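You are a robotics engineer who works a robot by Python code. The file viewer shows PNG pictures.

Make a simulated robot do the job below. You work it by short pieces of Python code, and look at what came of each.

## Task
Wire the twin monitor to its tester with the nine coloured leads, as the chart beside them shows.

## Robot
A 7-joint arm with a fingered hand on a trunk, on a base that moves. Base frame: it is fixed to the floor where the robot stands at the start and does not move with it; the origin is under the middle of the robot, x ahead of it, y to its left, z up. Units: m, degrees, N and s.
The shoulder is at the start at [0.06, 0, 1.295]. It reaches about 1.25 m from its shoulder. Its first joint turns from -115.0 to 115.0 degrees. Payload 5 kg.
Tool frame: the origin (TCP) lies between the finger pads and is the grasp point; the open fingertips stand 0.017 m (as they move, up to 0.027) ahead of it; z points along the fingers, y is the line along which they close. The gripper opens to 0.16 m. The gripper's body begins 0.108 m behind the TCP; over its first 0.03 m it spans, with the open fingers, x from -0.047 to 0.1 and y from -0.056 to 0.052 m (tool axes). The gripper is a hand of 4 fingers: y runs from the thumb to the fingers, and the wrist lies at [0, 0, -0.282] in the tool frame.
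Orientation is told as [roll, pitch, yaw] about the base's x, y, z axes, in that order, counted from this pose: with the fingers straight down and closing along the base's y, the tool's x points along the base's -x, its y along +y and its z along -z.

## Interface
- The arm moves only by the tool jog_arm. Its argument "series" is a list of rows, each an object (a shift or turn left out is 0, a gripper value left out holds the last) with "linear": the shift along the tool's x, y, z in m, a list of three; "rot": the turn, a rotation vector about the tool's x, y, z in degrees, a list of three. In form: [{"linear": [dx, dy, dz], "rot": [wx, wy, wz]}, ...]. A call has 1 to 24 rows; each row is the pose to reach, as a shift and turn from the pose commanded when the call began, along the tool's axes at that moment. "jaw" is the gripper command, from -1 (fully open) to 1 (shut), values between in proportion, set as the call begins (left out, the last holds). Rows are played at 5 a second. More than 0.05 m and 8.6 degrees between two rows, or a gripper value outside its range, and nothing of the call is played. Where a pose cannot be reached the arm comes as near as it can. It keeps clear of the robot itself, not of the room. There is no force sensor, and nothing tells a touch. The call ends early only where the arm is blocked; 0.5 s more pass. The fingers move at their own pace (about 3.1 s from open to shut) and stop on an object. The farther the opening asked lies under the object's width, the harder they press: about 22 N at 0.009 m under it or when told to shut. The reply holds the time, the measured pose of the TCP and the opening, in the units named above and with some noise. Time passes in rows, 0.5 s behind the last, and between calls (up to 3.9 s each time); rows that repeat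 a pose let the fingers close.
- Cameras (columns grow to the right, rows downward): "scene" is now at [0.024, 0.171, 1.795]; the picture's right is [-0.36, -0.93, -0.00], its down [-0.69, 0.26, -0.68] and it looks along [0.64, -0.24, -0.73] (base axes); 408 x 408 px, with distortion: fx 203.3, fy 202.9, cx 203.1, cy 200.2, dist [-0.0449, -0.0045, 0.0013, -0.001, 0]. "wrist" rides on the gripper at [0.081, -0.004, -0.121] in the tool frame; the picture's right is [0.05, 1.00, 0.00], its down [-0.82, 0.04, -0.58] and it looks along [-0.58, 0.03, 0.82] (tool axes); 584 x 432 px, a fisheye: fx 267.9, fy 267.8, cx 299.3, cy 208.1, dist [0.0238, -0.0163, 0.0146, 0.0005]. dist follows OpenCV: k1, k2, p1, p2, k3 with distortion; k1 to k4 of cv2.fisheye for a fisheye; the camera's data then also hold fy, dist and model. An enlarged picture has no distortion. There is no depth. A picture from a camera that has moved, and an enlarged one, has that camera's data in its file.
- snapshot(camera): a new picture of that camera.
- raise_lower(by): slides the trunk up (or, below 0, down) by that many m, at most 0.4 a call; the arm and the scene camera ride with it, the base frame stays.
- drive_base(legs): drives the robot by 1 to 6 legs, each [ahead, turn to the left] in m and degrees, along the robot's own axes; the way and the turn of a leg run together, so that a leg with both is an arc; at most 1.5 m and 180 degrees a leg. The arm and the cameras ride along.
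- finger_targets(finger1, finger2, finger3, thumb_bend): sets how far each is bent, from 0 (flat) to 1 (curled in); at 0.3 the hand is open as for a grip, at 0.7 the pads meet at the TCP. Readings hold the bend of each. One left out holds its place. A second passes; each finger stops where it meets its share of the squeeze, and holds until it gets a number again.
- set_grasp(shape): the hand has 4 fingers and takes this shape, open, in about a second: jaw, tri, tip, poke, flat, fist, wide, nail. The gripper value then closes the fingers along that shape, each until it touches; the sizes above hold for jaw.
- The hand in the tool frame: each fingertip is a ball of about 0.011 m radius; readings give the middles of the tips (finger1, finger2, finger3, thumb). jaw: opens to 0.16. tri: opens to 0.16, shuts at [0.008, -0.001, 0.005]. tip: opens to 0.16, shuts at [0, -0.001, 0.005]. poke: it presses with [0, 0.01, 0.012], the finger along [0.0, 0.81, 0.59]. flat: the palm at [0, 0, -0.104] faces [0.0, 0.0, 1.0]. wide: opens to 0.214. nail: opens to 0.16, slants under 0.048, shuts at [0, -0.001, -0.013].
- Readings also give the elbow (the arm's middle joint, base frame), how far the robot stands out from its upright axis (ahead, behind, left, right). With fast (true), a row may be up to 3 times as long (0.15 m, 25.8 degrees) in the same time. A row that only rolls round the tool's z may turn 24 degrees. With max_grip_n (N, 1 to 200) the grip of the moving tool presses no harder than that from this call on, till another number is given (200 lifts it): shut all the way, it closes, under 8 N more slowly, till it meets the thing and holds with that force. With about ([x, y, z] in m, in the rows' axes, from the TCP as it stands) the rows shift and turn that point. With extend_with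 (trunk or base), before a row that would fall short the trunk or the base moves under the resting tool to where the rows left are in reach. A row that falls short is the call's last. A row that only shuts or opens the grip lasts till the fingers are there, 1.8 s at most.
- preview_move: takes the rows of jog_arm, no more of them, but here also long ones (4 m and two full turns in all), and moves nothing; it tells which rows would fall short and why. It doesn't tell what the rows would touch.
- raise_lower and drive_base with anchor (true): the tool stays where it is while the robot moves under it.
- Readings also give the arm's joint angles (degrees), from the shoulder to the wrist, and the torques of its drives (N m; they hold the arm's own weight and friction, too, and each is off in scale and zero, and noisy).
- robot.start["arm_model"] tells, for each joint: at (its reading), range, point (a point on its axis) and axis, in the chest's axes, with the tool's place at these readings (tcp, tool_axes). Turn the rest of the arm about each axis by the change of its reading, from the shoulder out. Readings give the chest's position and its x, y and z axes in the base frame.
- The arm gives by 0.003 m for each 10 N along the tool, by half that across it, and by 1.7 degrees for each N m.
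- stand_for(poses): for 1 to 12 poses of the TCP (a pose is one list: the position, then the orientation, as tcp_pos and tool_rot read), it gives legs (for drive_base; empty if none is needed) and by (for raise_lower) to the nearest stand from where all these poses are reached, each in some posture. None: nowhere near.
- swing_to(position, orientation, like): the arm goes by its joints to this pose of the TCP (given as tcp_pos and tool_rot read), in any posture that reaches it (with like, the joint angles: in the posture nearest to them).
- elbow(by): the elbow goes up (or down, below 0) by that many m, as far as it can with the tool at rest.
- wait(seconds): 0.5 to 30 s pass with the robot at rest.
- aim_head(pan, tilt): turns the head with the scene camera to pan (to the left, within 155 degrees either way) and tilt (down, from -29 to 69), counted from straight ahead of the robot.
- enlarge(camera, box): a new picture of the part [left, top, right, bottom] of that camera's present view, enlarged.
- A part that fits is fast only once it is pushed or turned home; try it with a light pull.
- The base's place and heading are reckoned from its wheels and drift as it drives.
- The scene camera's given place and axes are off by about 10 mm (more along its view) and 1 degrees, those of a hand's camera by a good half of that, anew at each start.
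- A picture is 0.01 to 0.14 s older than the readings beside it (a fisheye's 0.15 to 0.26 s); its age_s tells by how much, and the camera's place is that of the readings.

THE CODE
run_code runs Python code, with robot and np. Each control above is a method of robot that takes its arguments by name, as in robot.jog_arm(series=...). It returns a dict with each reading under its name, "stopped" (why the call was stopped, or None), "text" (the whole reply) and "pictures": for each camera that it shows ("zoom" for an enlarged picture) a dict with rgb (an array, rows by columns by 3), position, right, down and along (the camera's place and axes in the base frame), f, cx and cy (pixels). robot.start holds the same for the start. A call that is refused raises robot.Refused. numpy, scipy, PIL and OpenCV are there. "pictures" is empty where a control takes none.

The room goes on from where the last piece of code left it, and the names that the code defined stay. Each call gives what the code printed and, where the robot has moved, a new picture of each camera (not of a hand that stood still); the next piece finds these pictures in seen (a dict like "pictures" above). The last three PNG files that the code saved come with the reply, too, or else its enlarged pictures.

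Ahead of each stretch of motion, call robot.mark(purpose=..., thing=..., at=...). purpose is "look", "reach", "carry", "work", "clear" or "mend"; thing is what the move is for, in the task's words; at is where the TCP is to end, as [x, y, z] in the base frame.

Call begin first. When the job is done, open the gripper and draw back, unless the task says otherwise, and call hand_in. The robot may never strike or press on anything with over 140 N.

Request:
begin()

```text
The code runs in /workdir/runs/start0.
time_s: 0.0
tcp_pos: [0.4602, -0.4946, 1.2915]
tool_rot: [-0.1, -0.1, 0.1]
grip_width: 0.1599
shape: jaw
bend: [0.3, 0.3, 0.3, 0.3]
fingertips: [[0.0297, 0.0902, 0.0065], [0.0003, 0.0903, 0.0075], [-0.0301, 0.0896, 0.0073], [0.0001, -0.092, 0.0042]]
joint angles: [64.8, 20.3, 17.4, 98.4, -6.8, 62.2, -135.3]
joint torques: [-0.59, -30.22, -0.06, -15.04, 0.4, 0.66, 0.18]
elbow: [0.1592, -0.1879, 1.7521]
trunk travel left (down, up): [-0.65, 0.34]
robot x, y, heading: [-0.0009, 0.0001, 0.2]
stands out: [0.525, 0.31, 0.35, 0.602]
chest position: [-0.0001, -0.0004, 1.2949]
chest axes: [[1.0, 0.0, 0.0], [0.0, 1.0, 0.0001], [0.0, -0.0001, 1.0]]
head pan, tilt: [-20.9, 47.1]
at 0 s; pictures: scene, wrist
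```

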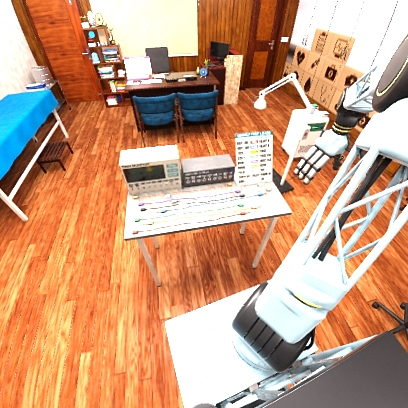

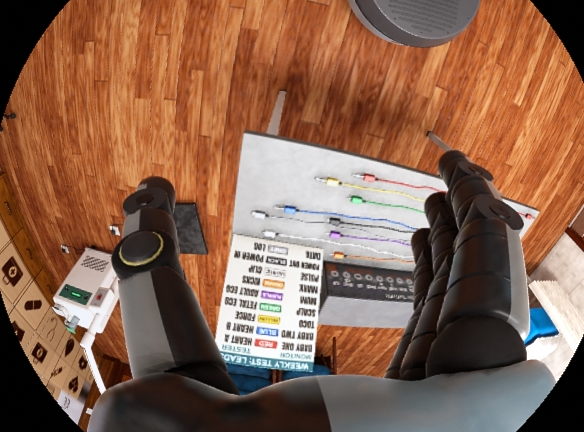

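```python
from PIL import Image
import json
print(robot.start.keys())
print(robot.start['arm_model'])
for k,v in robot.start['pictures'].items():
    print(k,{a:b for a,b in v.items() if a!='rgb'})
r=robot.enlarge(camera='scene',box=[115,120,295,250])
z=r['pictures']['zoom']; print({a:b for a,b in z.items() if a!='rgb'}, z['rgb'].shape)
Image.fromarray(z['rgb']).save('a.png')
r=robot.enlarge(camera='scene',box=[222,125,290,193])
z=r['pictures']['zoom'];Image.fromarray(z['rgb']).save('b.png')
r=robot.enlarge(camera='scene',box=[116,140,184,208])
z=r['pictures']['zoom'];Image.fromarray(z['rgb']).save('c.png')
print(r['text'])
```

```text
dict_keys(['stopped', 'text', 'time_s', 'tcp_pos', 'tool_rot', 'grip_width', 'shape', 'bend', 'fingertips', 'joint angles', 'joint torques', 'elbow', 'trunk travel left (down, up)', 'robot x, y, heading', 'stands out', 'chest position', 'chest axes', 'head pan, tilt', 'pictures', 'arm_model'])
{'at': [64.82, 20.26, 17.44, 98.44, -6.8, 62.23, -135.26], 'range': [[-112.0, 112.0], [-18.0, 155.0], [-147.0, 147.0], [2.0, 147.0], [-164.0, 164.0], [-115.0, 115.0], [-172.0, 172.0]], 'point': [[0.0599, 0.0001, -0.0999], [0.0599, 0.0001, 0.0001], [0.082, -0.0468, 0.1406], [0.1617, -0.1857, 0.4541], [0.264, -0.2962, 0.4236], [0.4594, -0.4933, 0.2781], [0.4594, -0.4934, 0.2081]], 'axis': [[0.0, -0.0001, -1.0], [0.9049, 0.4255, 0.0], [0.1473, -0.3133, 0.9381], [0.7437, 0.6605, 0.1038], [0.6234, -0.629, -0.4645], [0.7098, 0.7044, -0.0011], [0.0004, -0.0019, -1.0]], 'slides': [False, False, False, False, False, False, False], 'tcp': [0.4595, -0.4938, -0.0036], 'tool_axes': [[-1.0, -0.0007, -0.0004], [-0.0007, 1.0, -0.0019], [0.0004, -0.0019, -1.0]]}
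scene {'position': array([0.024, 0.171, 1.795]), 'right': array([-3.560e-01, -9.345e-01, -1.000e-04]), 'down': array([-0.685 ,  0.261 , -0.6802]), 'along': array([ 0.6356, -0.2421, -0.7331]), 'f': 203.3, 'cx': 203.1, 'cy': 200.2, 'fy': 202.9, 'dist': array([-0.0449, -0.0045,  0.0013, -0.001 ,  0.    ]), 'model': 'radial', 'age_s': 0.033}
wrist {'position': array([ 0.3787, -0.4991,  1.4109]), 'right': array([-0.0517,  0.9986, -0.0025]), 'down': array([0.8141, 0.0436, 0.5791]), 'along': array([ 0.5784,  0.028 , -0.8153]), 'f': 267.9, 'cx': 299.3, 'cy': 208.1, 'fy': 267.8, 'dist': array([ 0.0238, -0.0163,  0.0146,  0.0005]), 'model': 'fisheye', 'age_s': 0.178}
{'position': array([0.024, 0.171, 1.795]), 'right': array([-3.560e-01, -9.345e-01, -1.000e-04]), 'down': array([-0.685 ,  0.261 , -0.6802]), 'along': array([ 0.6356, -0.2421, -0.7331]), 'f': 452.5, 'cx': 199.1, 'cy': 239.0, 'age_s': 0.033} (408, 408, 3)
5.91 times; it has an f, cx and cy of its own
at 0 s; pictures: a.png, b.png, c.png
```

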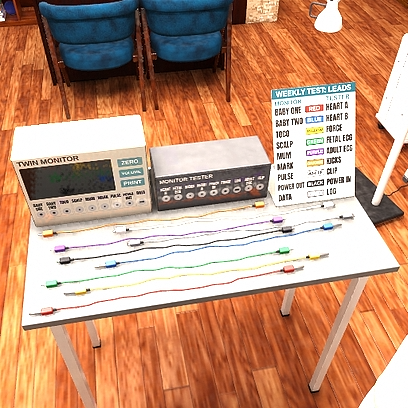

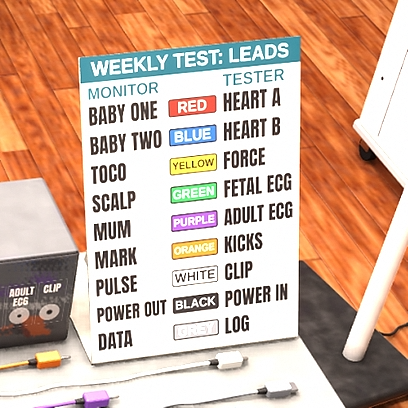

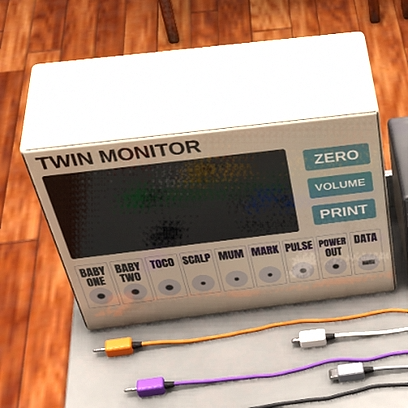

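```python
def zoom(cam,box,name=None,scale=2):
    r=robot.enlarge(camera=cam,box=[int(b) for b in box])
    z=r['pictures']['zoom']
    if name:
        im=Image.fromarray(z['rgb'])
        im=im.resize((int(im.width*scale),int(im.height*scale)),Image.LANCZOS); im.save(name)
    return z
z1=zoom('scene',[174,146,242,214],'a.png')
z2=zoom('scene',[118,180,186,248],'b.png')
z3=zoom('scene',[214,172,282,240],'c.png')
```

```text
at 0 s; pictures: a.png, b.png, c.png
```

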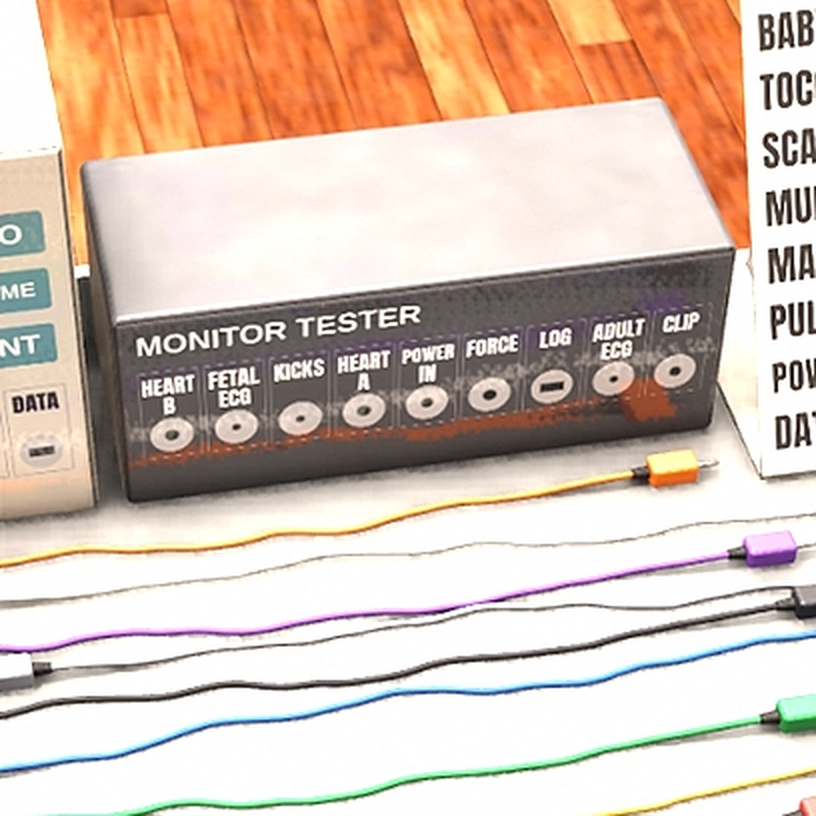

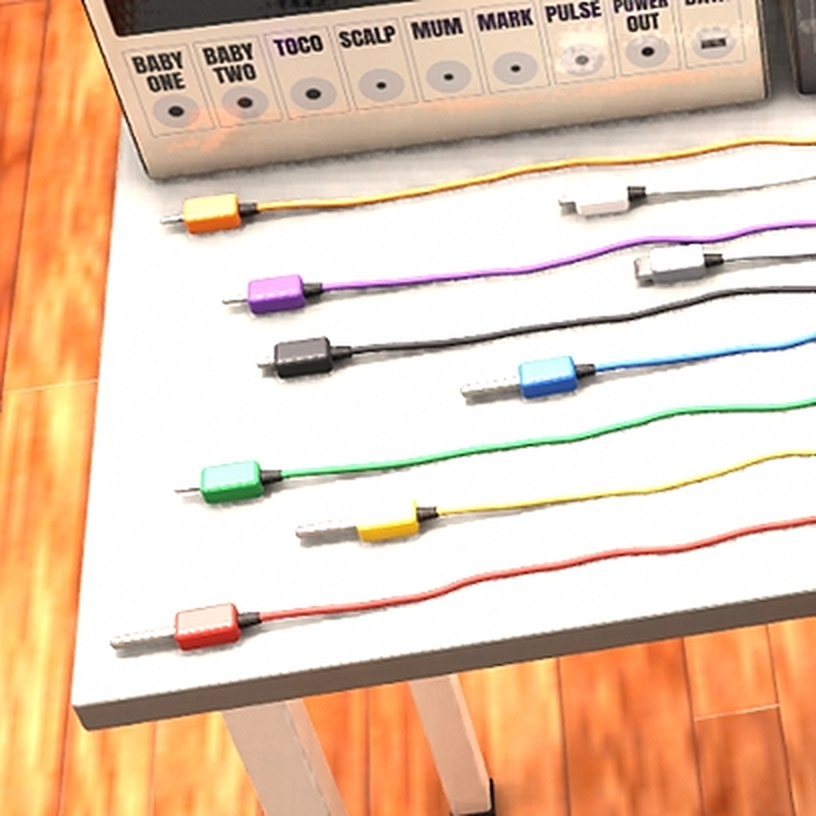

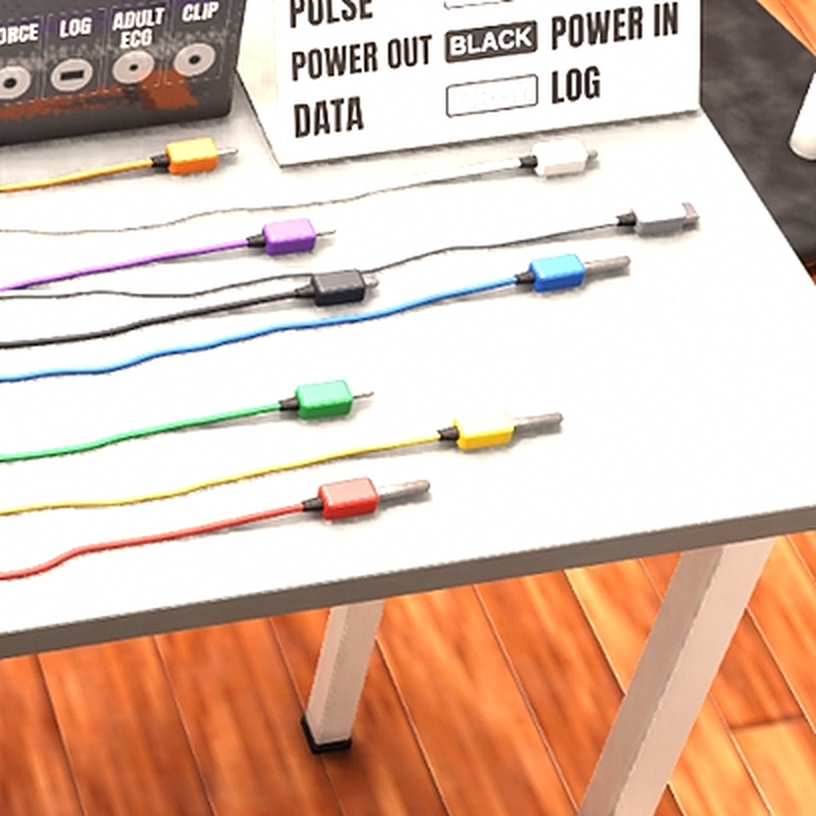

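```python
import cv2
from scipy.spatial.transform import Rotation as Rot
w1=zoom('wrist',[240,150,400,270],'a.png',1.6)
w2=zoom('wrist',[300,220,420,310],'b.png',1.6)
print({a:b for a,b in w1.items() if a!='rgb'},w1['rgb'].shape)
print({a:b for a,b in w2.items() if a!='rgb'},w2['rgb'].shape)
for z in (z1,z2,z3): print({a:b for a,b in z.items() if a!='rgb'})
```

```text
{'position': array([ 0.3787, -0.4991,  1.4109]), 'right': array([-0.0517,  0.9986, -0.0025]), 'down': array([0.8141, 0.0436, 0.5791]), 'along': array([ 0.5784,  0.028 , -0.8153]), 'f': 928.8, 'cx': 212.1, 'cy': 284.4, 'age_s': 0.178} (584, 584, 3)
{'position': array([ 0.3787, -0.4991,  1.4109]), 'right': array([-0.0517,  0.9986, -0.0025]), 'down': array([0.8141, 0.0436, 0.5791]), 'along': array([ 0.5784,  0.028 , -0.8153]), 'f': 1159.5, 'cx': -3.4, 'cy': 17.8, 'age_s': 0.178} (584, 584, 3)
{'position': array([0.024, 0.171, 1.795]), 'right': array([-3.560e-01, -9.345e-01, -1.000e-04]), 'down': array([-0.685 ,  0.261 , -0.6802]), 'along': array([ 0.6356, -0.2421, -0.7331]), 'f': 1211.8, 'cx': 174.3, 'cy': 325.6, 'age_s': 0.033}
{'position': array([0.024, 0.171, 1.795]), 'right': array([-3.560e-01, -9.345e-01, -1.000e-04]), 'down': array([-0.685 ,  0.261 , -0.6802]), 'along': array([ 0.6356, -0.2421, -0.7331]), 'f': 1206.6, 'cx': 509.3, 'cy': 121.3, 'age_s': 0.033}
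{'position': array([0.024, 0.171, 1.795]), 'right': array([-3.560e-01, -9.345e-01, -1.000e-04]), 'down': array([-0.685 ,  0.261 , -0.6802]), 'along': array([ 0.6356, -0.2421, -0.7331]), 'f': 1206.6, 'cx': -65.0, 'cy': 169.4, 'age_s': 0.033}
at 0 s; pictures: a.png, b.png
```

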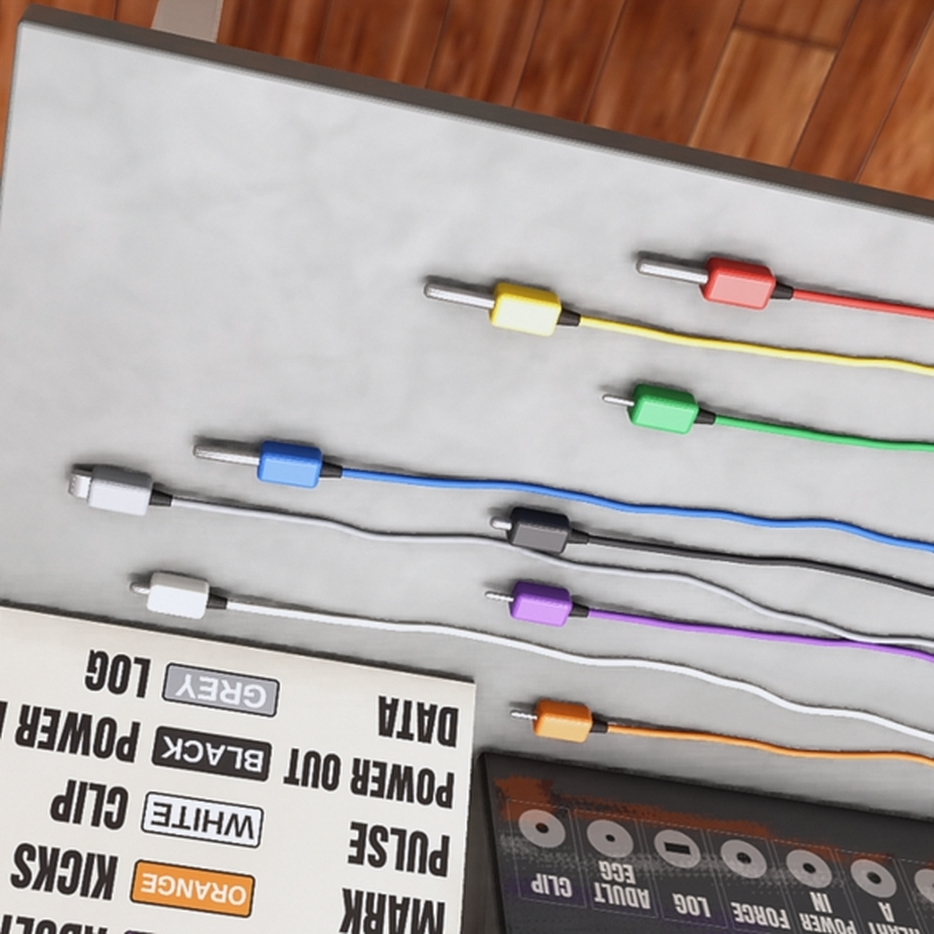

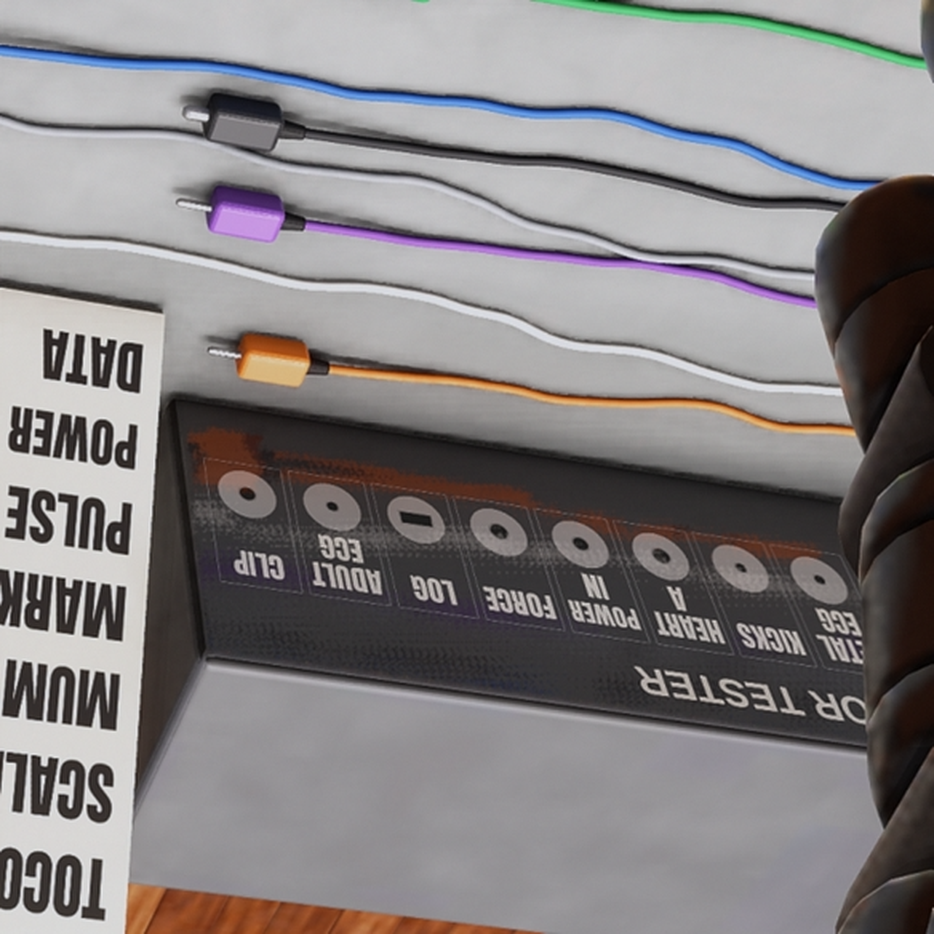

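```python
np.set_printoptions(precision=4,suppress=True,linewidth=160)
def camR(p):
    R=np.array([p['right'],p['down'],p['along']]).T
    U,_,Vt=np.linalg.svd(R); return U@Vt
def ray(p,u,v,s=1.0):
    # u,v in displayed px at scale s
    u=(u+0.5)/s-0.5; v=(v+0.5)/s-0.5
    m=p.get('model')
    if m=='fisheye':
        K=np.array([[p['f'],0,p['cx']],[0,p['fy'],p['cy']],[0,0,1]])
        xy=cv2.fisheye.undistortPoints(np.array([[[u,v]]],float),K,np.array(p['dist'],float))[0,0]
    elif m=='radial':
        K=np.array([[p['f'],0,p['cx']],[0,p['fy'],p['cy']],[0,0,1]])
        xy=cv2.undistortPoints(np.array([[[u,v]]],float),K,np.array(p['dist'],float))[0,0]
    else:
        xy=[(u-p['cx'])/p['f'],(v-p['cy'])/p['f']]
    d=camR(p)@np.array([xy[0],xy[1],1.0]); return np.array(p['position'],float),d/np.linalg.norm(d)
def tri(rays):
    A=np.zeros((3,3));b=np.zeros(3)
    for o,d in rays:
        M=np.eye(3)-np.outer(d,d);A+=M;b+=M@o
    X=np.linalg.solve(A,b)
    return X,[np.linalg.norm(np.cross(X-o,d)) for o,d in rays]
def onz(r,z):
    o,d=r; return o+d*(z-o[2])/d[2]
pairs={'red':((348,496),(738,283)),'yellow':((484,430),(526,308)),'green':((324,398),(664,409)),'blue':((557,271),(289,464)),'black':((339,287),(539,531)),'purple':((289,236),(541,603)),'orange':((192,156),(563,721)),'white':((561,158),(177,594)),'grey':((659,218),(120,490)),'CLIP':((194,60),(542,828)),'ADULT':((133,67),(610,838)),'LOG':((72,75),(677,848)),'FORCE':((10,83),(743,858))}
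for k,(a,b) in pairs.items():
    print(k,*tri([ray(z3,*a,2),ray(w1,*b,1.6)]))
```

```text
red [ 0.6596 -0.3218  0.8632] [np.float64(0.009536048205154158), np.float64(0.00953604820515417)]
yellow [ 0.6747 -0.408   0.8632] [np.float64(0.010682687538465659), np.float64(0.010682687538465635)]
green [ 0.7213 -0.3415  0.8651] [np.float64(0.010086941462515452), np.float64(0.010086941462515755)]
blue [ 0.7583 -0.5036  0.8658] [np.float64(0.010688933317765091), np.float64(0.010688933317765074)]
black [ 0.7891 -0.3872  0.8668] [np.float64(0.010856547530761007), np.float64(0.010856547530760948)]
purple [ 0.8327 -0.3804  0.8673] [np.float64(0.010439893463536328), np.float64(0.010439893463536108)]
orange [ 0.9087 -0.359   0.8689] [np.float64(0.010643573733159703), np.float64(0.010643573733159623)]
white [ 0.8336 -0.5533  0.8691] [np.float64(0.011395348710325739), np.float64(0.01139534871032619)]
grey [ 0.7752 -0.5793  0.866 ] [np.float64(0.01189515141254525), np.float64(0.011895151412545116)]
CLIP [ 0.9377 -0.3704  0.9137] [np.float64(0.010641711123517054), np.float64(0.010641711123516934)]
ADULT [ 0.9443 -0.3357  0.9133] [np.float64(0.010225660104251431), np.float64(0.010225660104251468)]
LOG [ 0.9505 -0.3011  0.9129] [np.float64(0.01012341454600653), np.float64(0.010123414546006645)]
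FORCE [ 0.9573 -0.2663  0.9121] [np.float64(0.010019304139054394), np.float64(0.01001930413905427)]
at 0 s; pictures: none, as the robot has not moved
```

```python
w3=zoom('wrist',[290,155,387,227],'a.png',1.6)
w4=zoom('wrist',[245,185,342,257],'b.png',1.6)
z4=zoom('scene',[285,120,353,188],'c.png')
for z in (w3,w4,z4): print({a:b for a,b in z.items() if a in('f','cx','cy')})
for k,z,uv in [('cornerFL',z2,(74,706)),('cornerBL',z2,(122,120)),('monBL',z2,(150,180)),('monBR',z2,(768,97)),('tesBL',z1,(130,502)),('tesBR',z1,(712,428)),('chartL',z3,(280,165)),('chartR',z3,(700,112)),('front',z3,(816,503))]:
    print(k,onz(ray(z,*uv,2),0.857))
for k,uv in dict(orange=(212,212),purple=(276,293),black=(302,356),blue=(548,375),green=(231,481),yellow=(387,521),red=(207,626),white=(603,199),grey=(677,263)).items():
    print(k,onz(ray(z2,*uv,2),0.865))
```

```text
{'f': 1542.6, 'cx': 54.2, 'cy': 395.6}
{'f': 1579.9, 'cx': 327.5, 'cy': 213.4}
{'f': 1128.3, 'cx': -458.9, 'cy': 471.0}
cornerFL [0.7232 0.36   0.857 ]
cornerBL [1.1025 0.2946 0.857 ]
monBL [1.0492 0.2859 0.857 ]
monBR [ 0.9922 -0.0468  0.857 ]
tesBL [ 0.9879 -0.0648  0.857 ]
tesBR [ 0.9274 -0.3973  0.857 ]
chartL [ 0.8807 -0.4043  0.857 ]
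chartR [ 0.8341 -0.6532  0.857 ]
front [ 0.5653 -0.5398  0.857 ]
orange [1.0044 0.2571 0.865 ]
purple [0.9341 0.2346 0.865 ]
black [0.8865 0.2291 0.865 ]
blue [0.8302 0.1162 0.865 ]
green [0.8195 0.2743 0.865 ]
yellow [0.769  0.2085 0.865 ]
red [0.7392 0.2969 0.865 ]
white [0.9397 0.0604 0.865 ]
grey [0.8807 0.0357 0.865 ]
at 0 s; pictures: a.png, b.png, c.png
```

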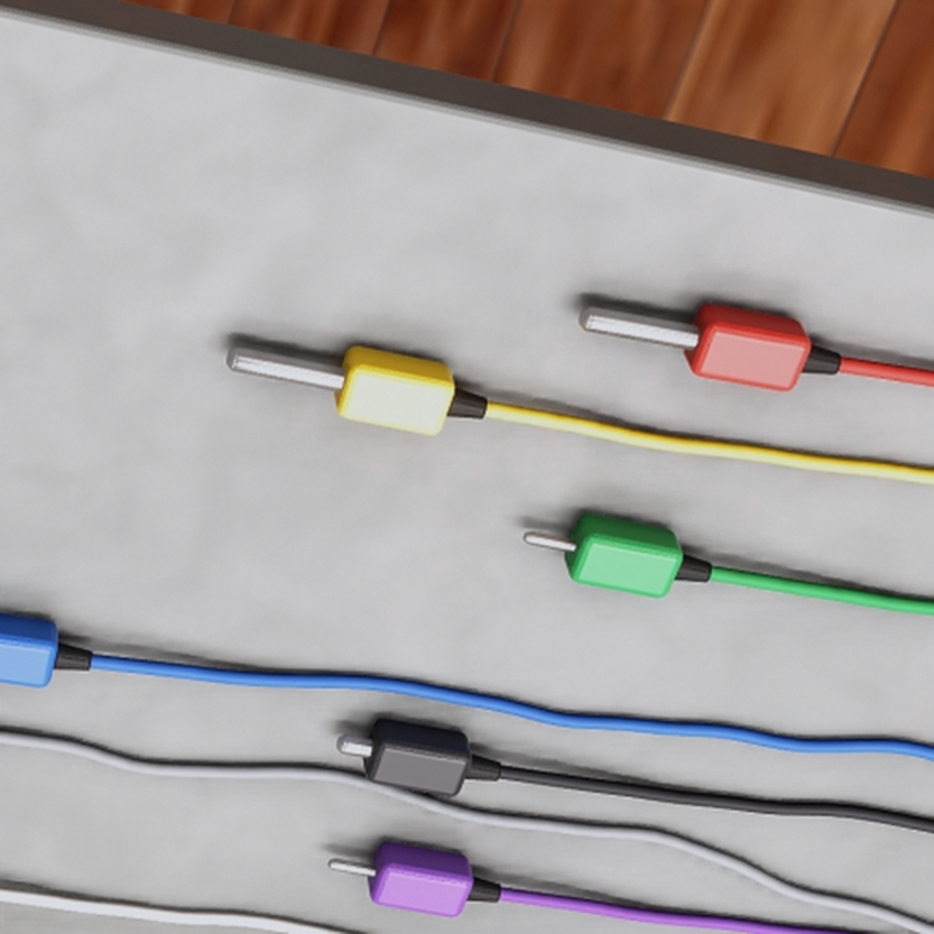

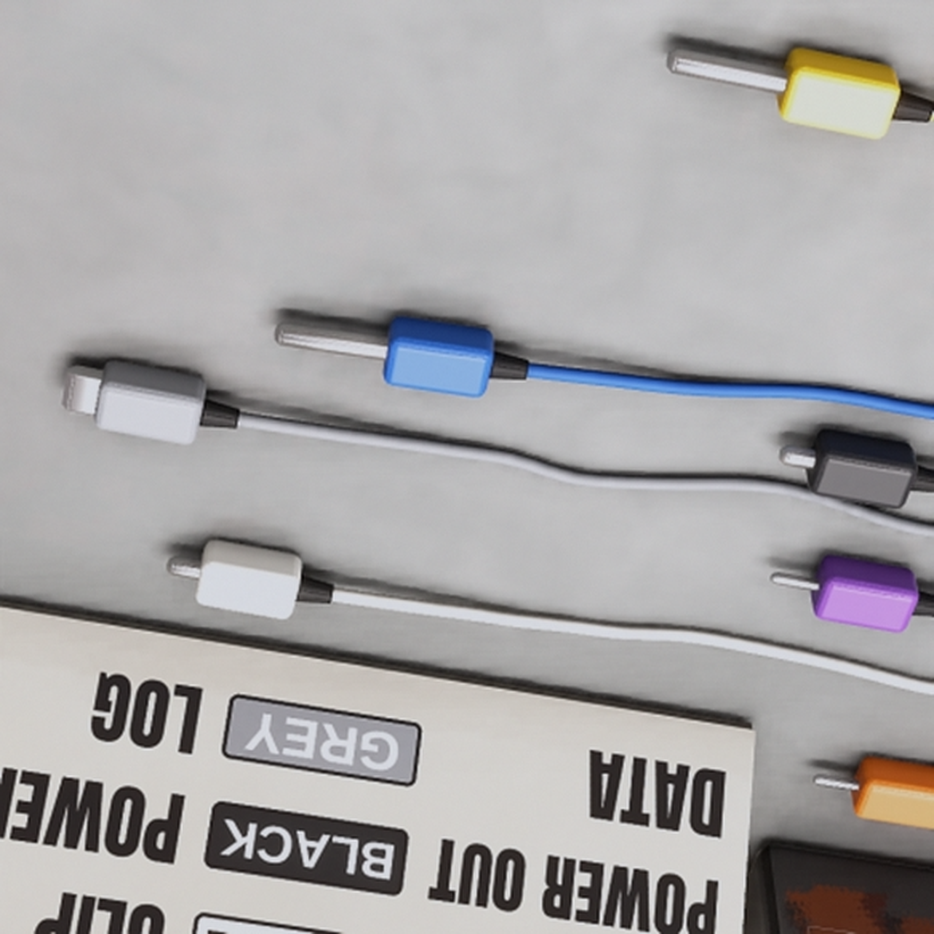

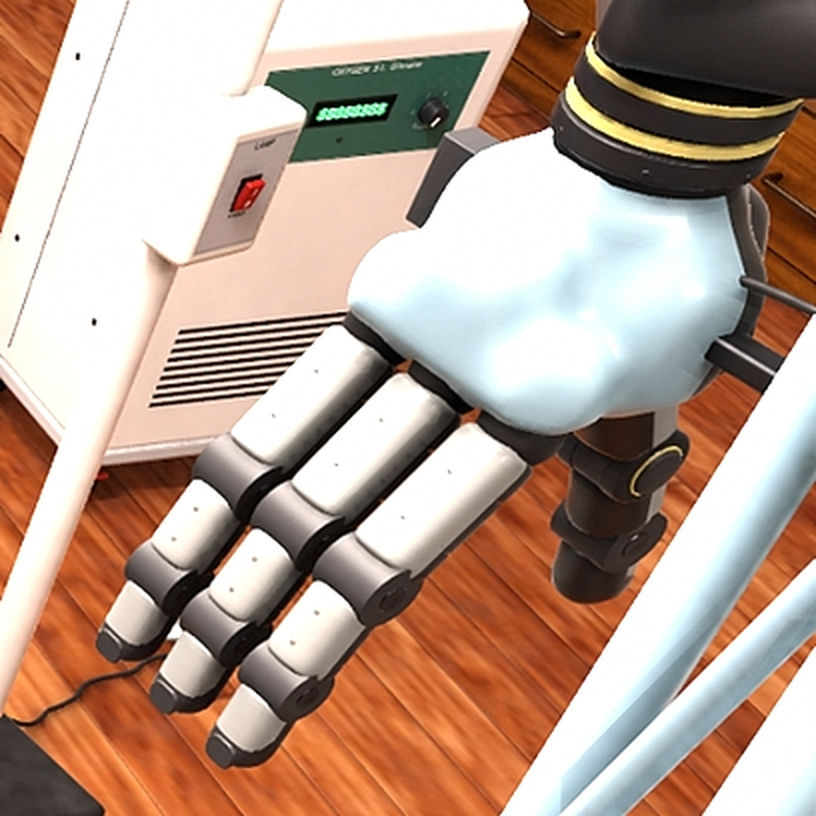

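```python
LOG=[]
def show(r,keys=('time_s','tcp_pos','tool_rot','grip_width','stopped')):
    print({k:r.get(k) for k in keys})
robot.mark(purpose='reach',thing='the leads on the table',at=[0.57,-0.58,1.29])
r=robot.drive_base(legs=[[0.2,-10.3]])
r=robot.set_grasp(shape='tip')
print(r['text'])
```

```text
time_s: 2.5
tcp_pos: [0.5646, -0.5852, 1.2908]
tool_rot: [-0.2, 0.1, -10.2]
grip_width: 0.1599
shape: tip
bend: [0.05, 0.3, 0.05, 0.27]
fingertips: [[0.0298, 0.1214, -0.0118], [-0.0004, 0.0899, 0.0065], [-0.0297, 0.1206, -0.0118], [0.0001, -0.0928, 0.004]]
joint angles: [64.8, 20.3, 17.4, 98.4, -6.8, 62.2, -135.3]
joint torques: [-0.5, -30.34, 0.22, -15.53, 0.32, 0.64, 0.25]
elbow: [0.326, -0.2311, 1.7483]
trunk travel left (down, up): [-0.65, 0.34]
robot x, y, heading: [0.2014, -0.0143, -9.9]
stands out: [0.525, 0.31, 0.35, 0.603]
chest position: [0.2007, -0.0169, 1.2953]
chest axes: [[0.9841, -0.1775, -0.0001], [0.1775, 0.9841, 0.0002], [0.0001, -0.0002, 1.0]]
head pan, tilt: [-20.9, 47.1]
at 3 s; pictures: scene, wrist
```

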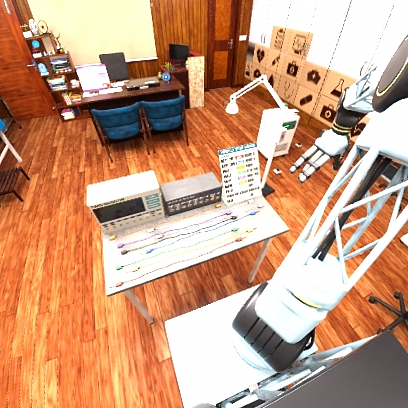

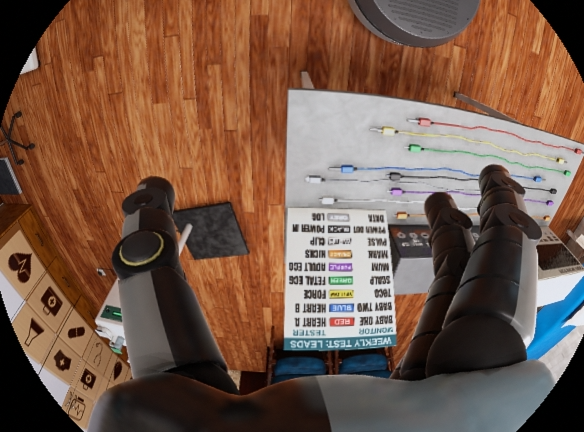

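```python
import time
for i in range(4):
    t=time.time();s=robot.snapshot(camera='wrist');p=s['pictures']['wrist']
    print(list(s.keys()) if i==0 else '',p['position'],p['along'],p['age_s'],s.get('tcp_pos'),time.time()-t)
print(seen['wrist']['position'],seen['wrist']['along'])
print({a:b for a,b in seen['scene'].items() if a!='rgb'})
z4=zoom('scene',[285,120,353,188],'a.png')
z5=zoom('scene',[95,185,165,255],'b.png')
z6=zoom('scene',[160,165,230,235],'c.png')
```

```text
['stopped', 'text', 'taken', 'pictures'] [ 0.485  -0.5757  1.4115] [ 0.5717 -0.0741 -0.8172] 0.201 None 2.3540842533111572
 [ 0.485  -0.5757  1.4115] [ 0.5717 -0.0741 -0.8172] 0.201 None 0.5201590061187744
 [ 0.485  -0.5757  1.4115] [ 0.5717 -0.0741 -0.8172] 0.201 None 0.5208961963653564
 [ 0.485  -0.5757  1.4115] [ 0.5717 -0.0741 -0.8172] 0.201 None 0.539099931716919
[ 0.485  -0.5757  1.4115] [ 0.5717 -0.0741 -0.8172]
{'position': array([0.2543, 0.1468, 1.795 ]), 'right': array([-0.5162, -0.8565, -0.0001]), 'down': array([-0.6278,  0.3785, -0.6801]), 'along': array([ 0.5825, -0.351 , -0.7331]), 'f': 203.3, 'cx': 203.1, 'cy': 200.2, 'fy': 202.9, 'dist': array([-0.0449, -0.0045,  0.0013, -0.001 ,  0.    ]), 'model': 'radial', 'age_s': 0.022}
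at 3 s; pictures: a.png, b.png, c.png
```

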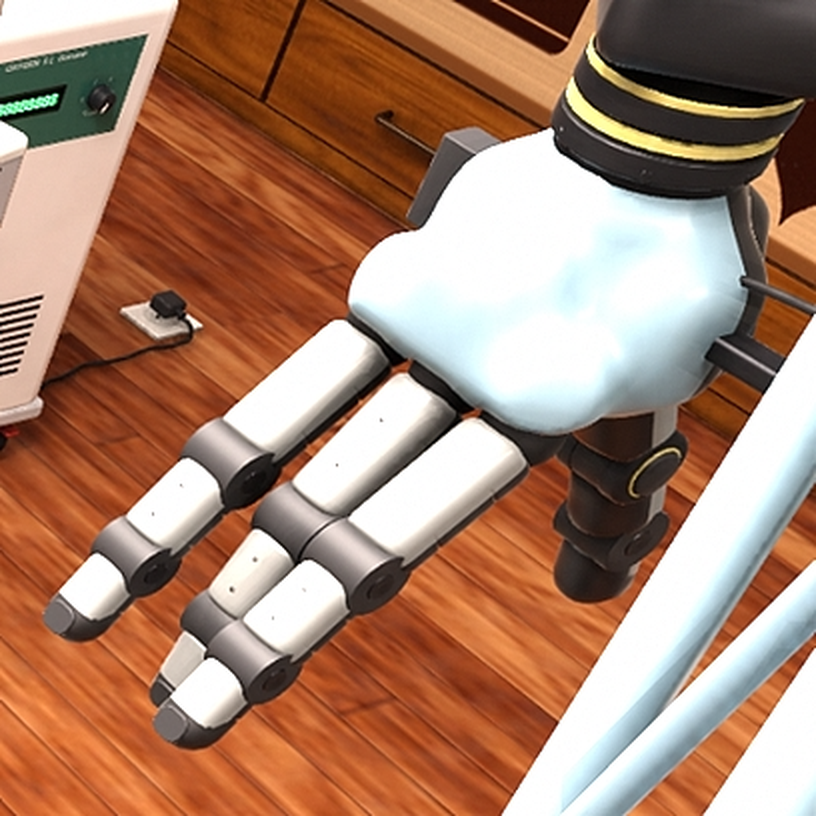

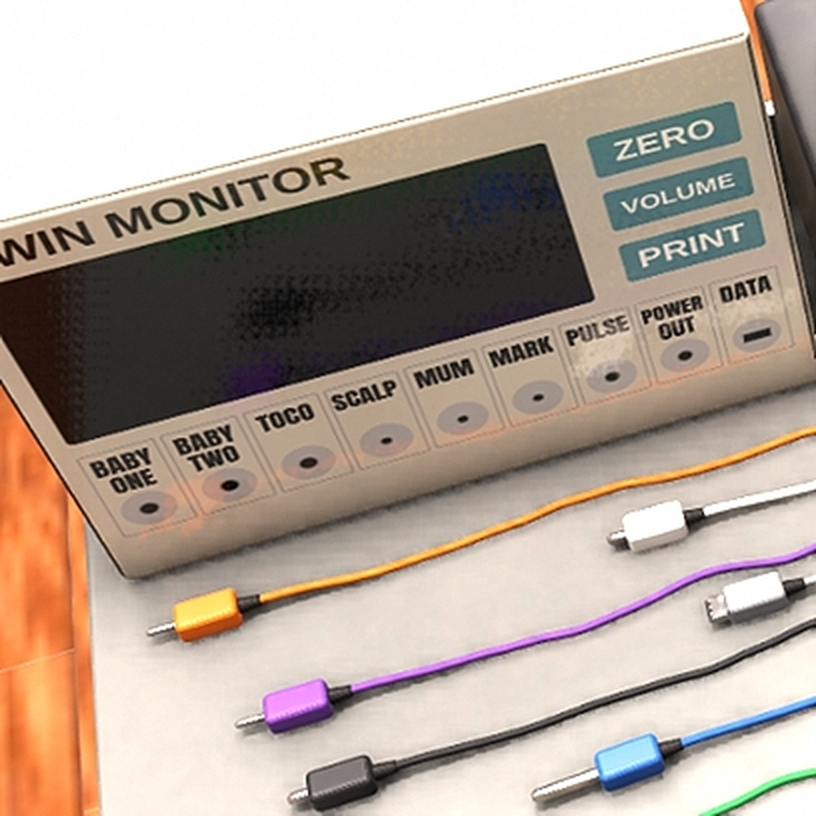

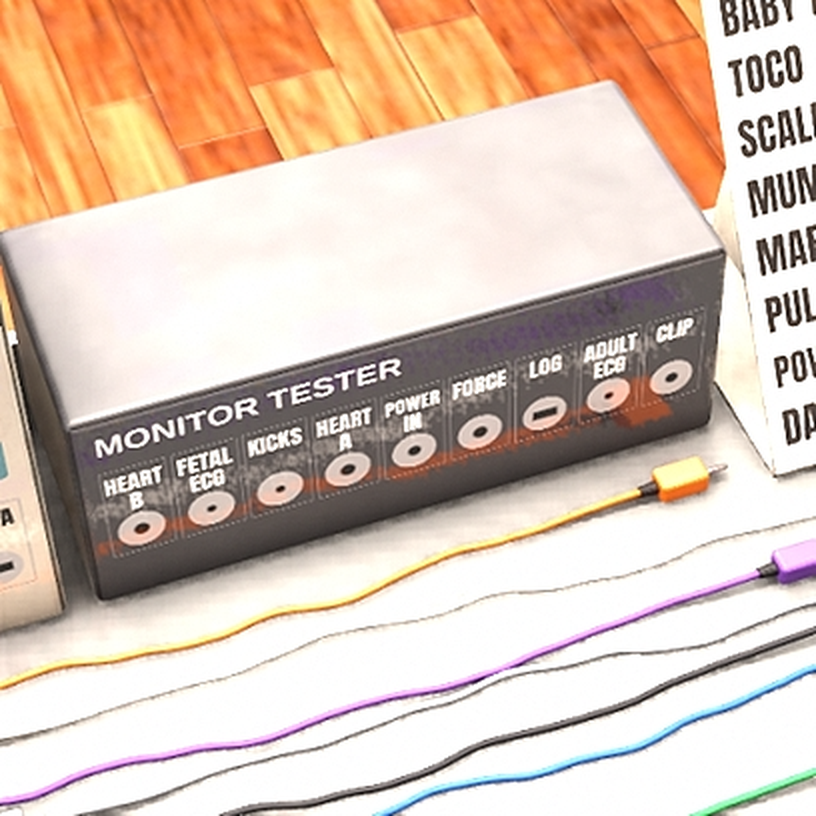

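```python
S0=dict(z5=z5,z6=z6)
r=robot.finger_targets(finger1=1.0,finger2=0.63,finger3=1.0,thumb_bend=0.63)
print(r['text'])
z4=zoom('scene',[295,120,363,188],'a.png')
```

```text
time_s: 3.9
tcp_pos: [0.5645, -0.5852, 1.2908]
tool_rot: [-0.2, 0.1, -10.2]
grip_width: 0.1322
shape: fingers
bend: [0.33, 0.48, 0.33, 0.33]
fingertips: [[0.03, 0.0834, 0.0101], [0.0003, 0.051, 0.0138], [-0.0298, 0.0837, 0.0097], [0.0004, -0.0596, 0.0133]]
joint angles: [64.8, 20.3, 17.4, 98.4, -6.8, 62.2, -135.3]
joint torques: [-0.72, -30.46, 0.61, -15.22, 0.32, 0.67, 0.21]
elbow: [0.326, -0.2311, 1.7483]
trunk travel left (down, up): [-0.65, 0.34]
robot x, y, heading: [0.2014, -0.0143, -9.9]
stands out: [0.525, 0.31, 0.35, 0.574]
chest position: [0.2006, -0.0169, 1.2953]
chest axes: [[0.9841, -0.1775, 0.0], [0.1775, 0.9841, 0.0001], [0.0, -0.0001, 1.0]]
head pan, tilt: [-20.9, 47.1]
at 4 s; pictures: scene, wrist, a.png
```

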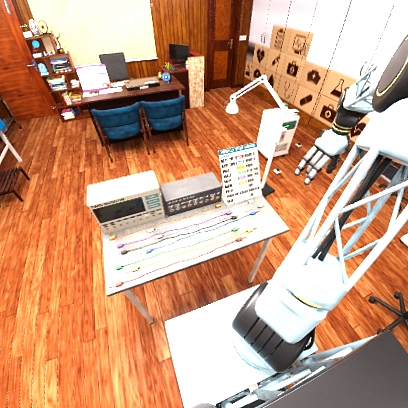

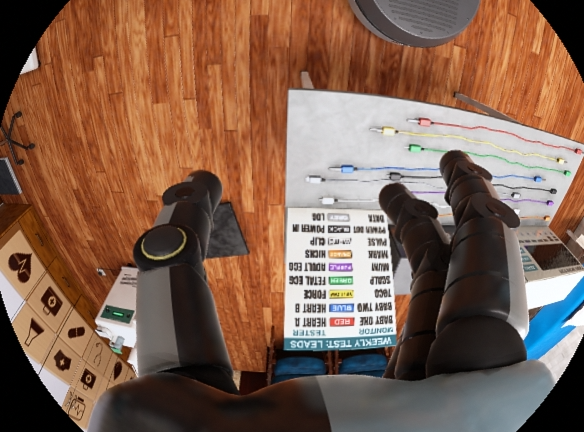

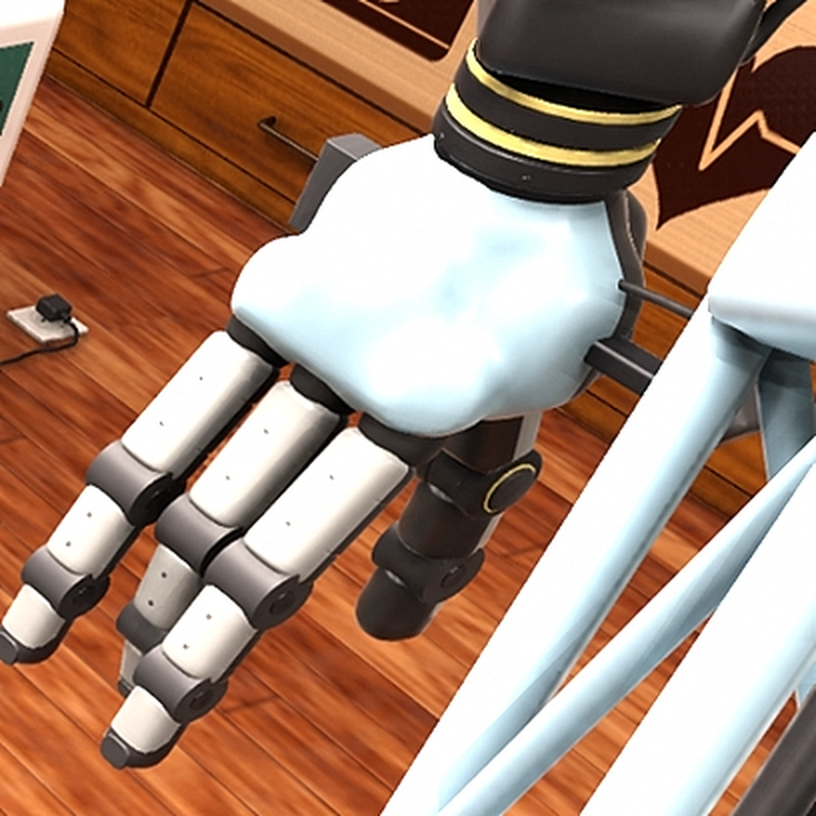

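```python
from scipy.spatial.transform import Slerp
PSI=-10.25
RT=Rot.from_euler('z',PSI,degrees=True).as_matrix()   # table frame -> base
R0=np.diag([-1.,1,-1])
def T2B(p): return RT@np.asarray(p,float)
def B2T(p): return RT.T@np.asarray(p,float)
def Rfrom(rpy): return Rot.from_euler('xyz',rpy,degrees=True).as_matrix()@R0
def rpy_of(R): return Rot.from_matrix(R@R0).as_euler('xyz',degrees=True)
def Rax(a,d): return Rot.from_euler(a,d,degrees=True).as_matrix()
def Rhand(yaw=0,tilt=30,roll=0):
    # in table frame: yaw about z, roll about the forward axis, tilt = fingers forward
    return Rax('z',yaw)@Rax('x',roll)@Rax('y',-tilt)@R0
ST={}
def upd(r):
    ST['r']=r
    ST['p']=B2T(r['tcp_pos']); ST['R']=RT.T@Rfrom(r['tool_rot'])
    return r
upd(r); ST['cp']=ST['p'].copy(); ST['cR']=ST['R'].copy()
def plan(wps,v=0.04,w=7.5,ease=True,p0=None,Rr=None):
    # wps: list of (p,R) in table frame; rounded path, rows relative to the commanded pose
    p0=ST['cp'] if p0 is None else p0; Rr=ST['cR'] if Rr is None else Rr
    P=[p0]+[np.asarray(a[0],float) for a in wps]; Q=[Rr]+[a[1] for a in wps]
    poses=[]
    for i in range(len(wps)):
        vv=wps[i][2] if len(wps[i])>2 else v
        d=np.linalg.norm(P[i+1]-P[i]); a=np.degrees(Rot.from_matrix(Q[i].T@Q[i+1]).magnitude())
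        n=max(1,int(np.ceil(max(d/vv,a/w)-1e-6)))
        sl=Slerp([0,1],Rot.from_matrix([Q[i],Q[i+1]]))
        for k in range(1,n+1):
            t=k/n; poses.append((P[i]+(P[i+1]-P[i])*t,sl(t).as_matrix()))
    return poses
def rows_of(poses,p0,Rr):
    return [{'linear':[float(x) for x in Rr.T@(p-p0)],'rot':[float(x) for x in Rot.from_matrix(Rr.T@R).as_rotvec(degrees=True)]} for p,R in poses]
def play(poses,**kw):
    for i in range(0,len(poses),24):
        ch=poses[i:i+24]
        r=robot.jog_arm(series=rows_of(ch,ST['cp'],ST['cR']),**(kw if i==0 else {k:v for k,v in kw.items() if k!='jaw'}))
        upd(r); ST['cp'],ST['cR']=ch[-1][0].copy(),ch[-1][1].copy()
        e=ST['p']-ST['cp']; ea=Rot.from_matrix(ST['R']@ST['cR'].T).as_rotvec(degrees=True)
        print('t',r['time_s'],'pos',ST['p'],'err mm',(e*1000).round(1),'deg',ea.round(2),'stopped',r['stopped'])
        if r['stopped'] or np.linalg.norm(e)>0.008:
            print(r['text']); raise RuntimeError('move not finished')
    return r
def go(wps,v=0.04,w=7.5,**kw): return play(plan(wps,v,w),**kw)
def prev(wps):
    ps=plan(wps,0.15,25)
    return robot.preview_move(series=rows_of(ps,ST['cp'],ST['cR']))['text']
def mark(purpose,thing,p): robot.mark(purpose=purpose,thing=thing,at=[round(float(x),3) for x in T2B(p)])
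tgt=[0.74,-0.12,1.02]
print(prev([(tgt,Rhand(0,30))]))
mark('reach','the leads on the table',tgt)
r=go([(tgt,Rhand(0,30))])
print(r['text'])
```

```text
every row is in reach
fingertips at the last pose, as now bent (base frame): [[0.702, -0.164, 0.998], [0.724, -0.2, 1.009], [0.753, -0.173, 1.028], [0.704, -0.309, 1.009]]
t 6.8 pos [ 0.739  -0.1178  1.0217] err mm [-1.   2.2  1.7] deg [ 0.35 -0.   -0.15] stopped None
time_s: 6.8
tcp_pos: [0.7062, -0.2474, 1.0217]
tool_rot: [0.4, -30.0, -10.6]
grip_width: 0.0191
shape: fingers
bend: [0.78, 0.63, 0.78, 0.63]
fingertips: [[0.0299, -0.0117, -0.0014], [0.0003, 0.025, 0.0072], [-0.03, -0.0114, -0.0006], [-0.0001, -0.0264, 0.0038]]
joint angles: [55.3, 33.3, 36.4, 145.8, 14.2, -21.6, -132.6]
joint torques: [-0.81, -24.25, 2.89, -4.88, 0.04, -0.24, 0.22]
elbow: [0.4085, -0.2914, 1.6949]
joints allow a turn about the tool's z of: [340.0, -170.0]
trunk travel left (down, up): [-0.65, 0.34]
robot x, y, heading: [0.2014, -0.0143, -9.9]
stands out: [0.582, 0.31, 0.35, 0.35]
chest position: [0.2003, -0.018, 1.2955]
chest axes: [[0.9841, -0.1776, 0.0003], [0.1776, 0.9841, 0.0002], [-0.0003, -0.0002, 1.0]]
head pan, tilt: [-20.9, 47.1]
at 7 s; pictures: scene, wrist
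```

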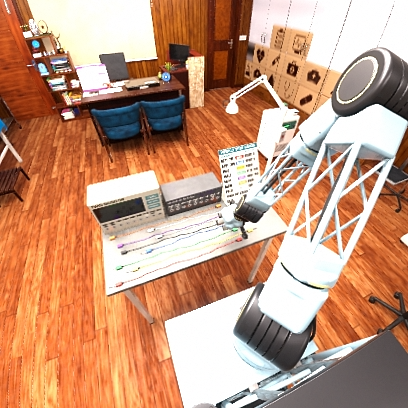

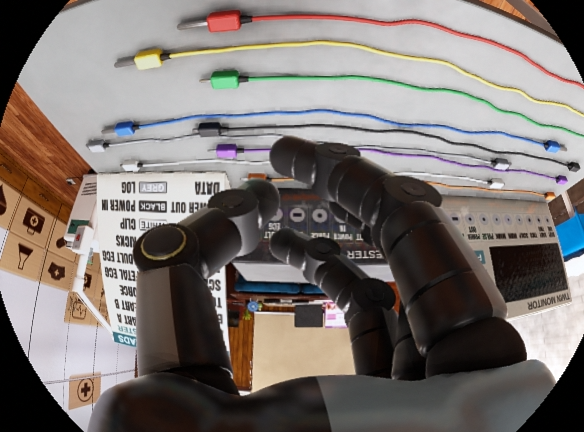

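```python
r=upd(robot.wait(seconds=1.5)); print(r['text'])
z4=zoom('scene',[205,175,273,243],'a.png')
w5=zoom('wrist',[200,110,420,330],'b.png',1.6)
```

```text
time_s: 8.2
tcp_pos: [0.7065, -0.2475, 1.0213]
tool_rot: [0.3, -30.0, -10.6]
grip_width: 0.022
shape: fingers
bend: [0.85, 0.63, 0.85, 0.63]
fingertips: [[0.0298, -0.0214, -0.0164], [0.0003, 0.025, 0.0072], [-0.0302, -0.0208, -0.0165], [-0.0001, -0.0264, 0.0038]]
joint angles: [55.6, 33.5, 36.5, 145.7, 14.1, -21.5, -132.7]
joint torques: [-0.33, -24.26, 3.07, -5.47, -0.06, -0.21, 0.22]
elbow: [0.4052, -0.2952, 1.6937]
trunk travel left (down, up): [-0.65, 0.34]
robot x, y, heading: [0.2014, -0.0143, -9.9]
stands out: [0.575, 0.31, 0.35, 0.35]
chest position: [0.2007, -0.0178, 1.2959]
chest axes: [[0.9841, -0.1775, 0.0], [0.1775, 0.9841, 0.0], [0.0, -0.0001, 1.0]]
head pan, tilt: [-20.9, 47.1]
at 8 s; pictures: scene, wrist, a.png, b.png
```

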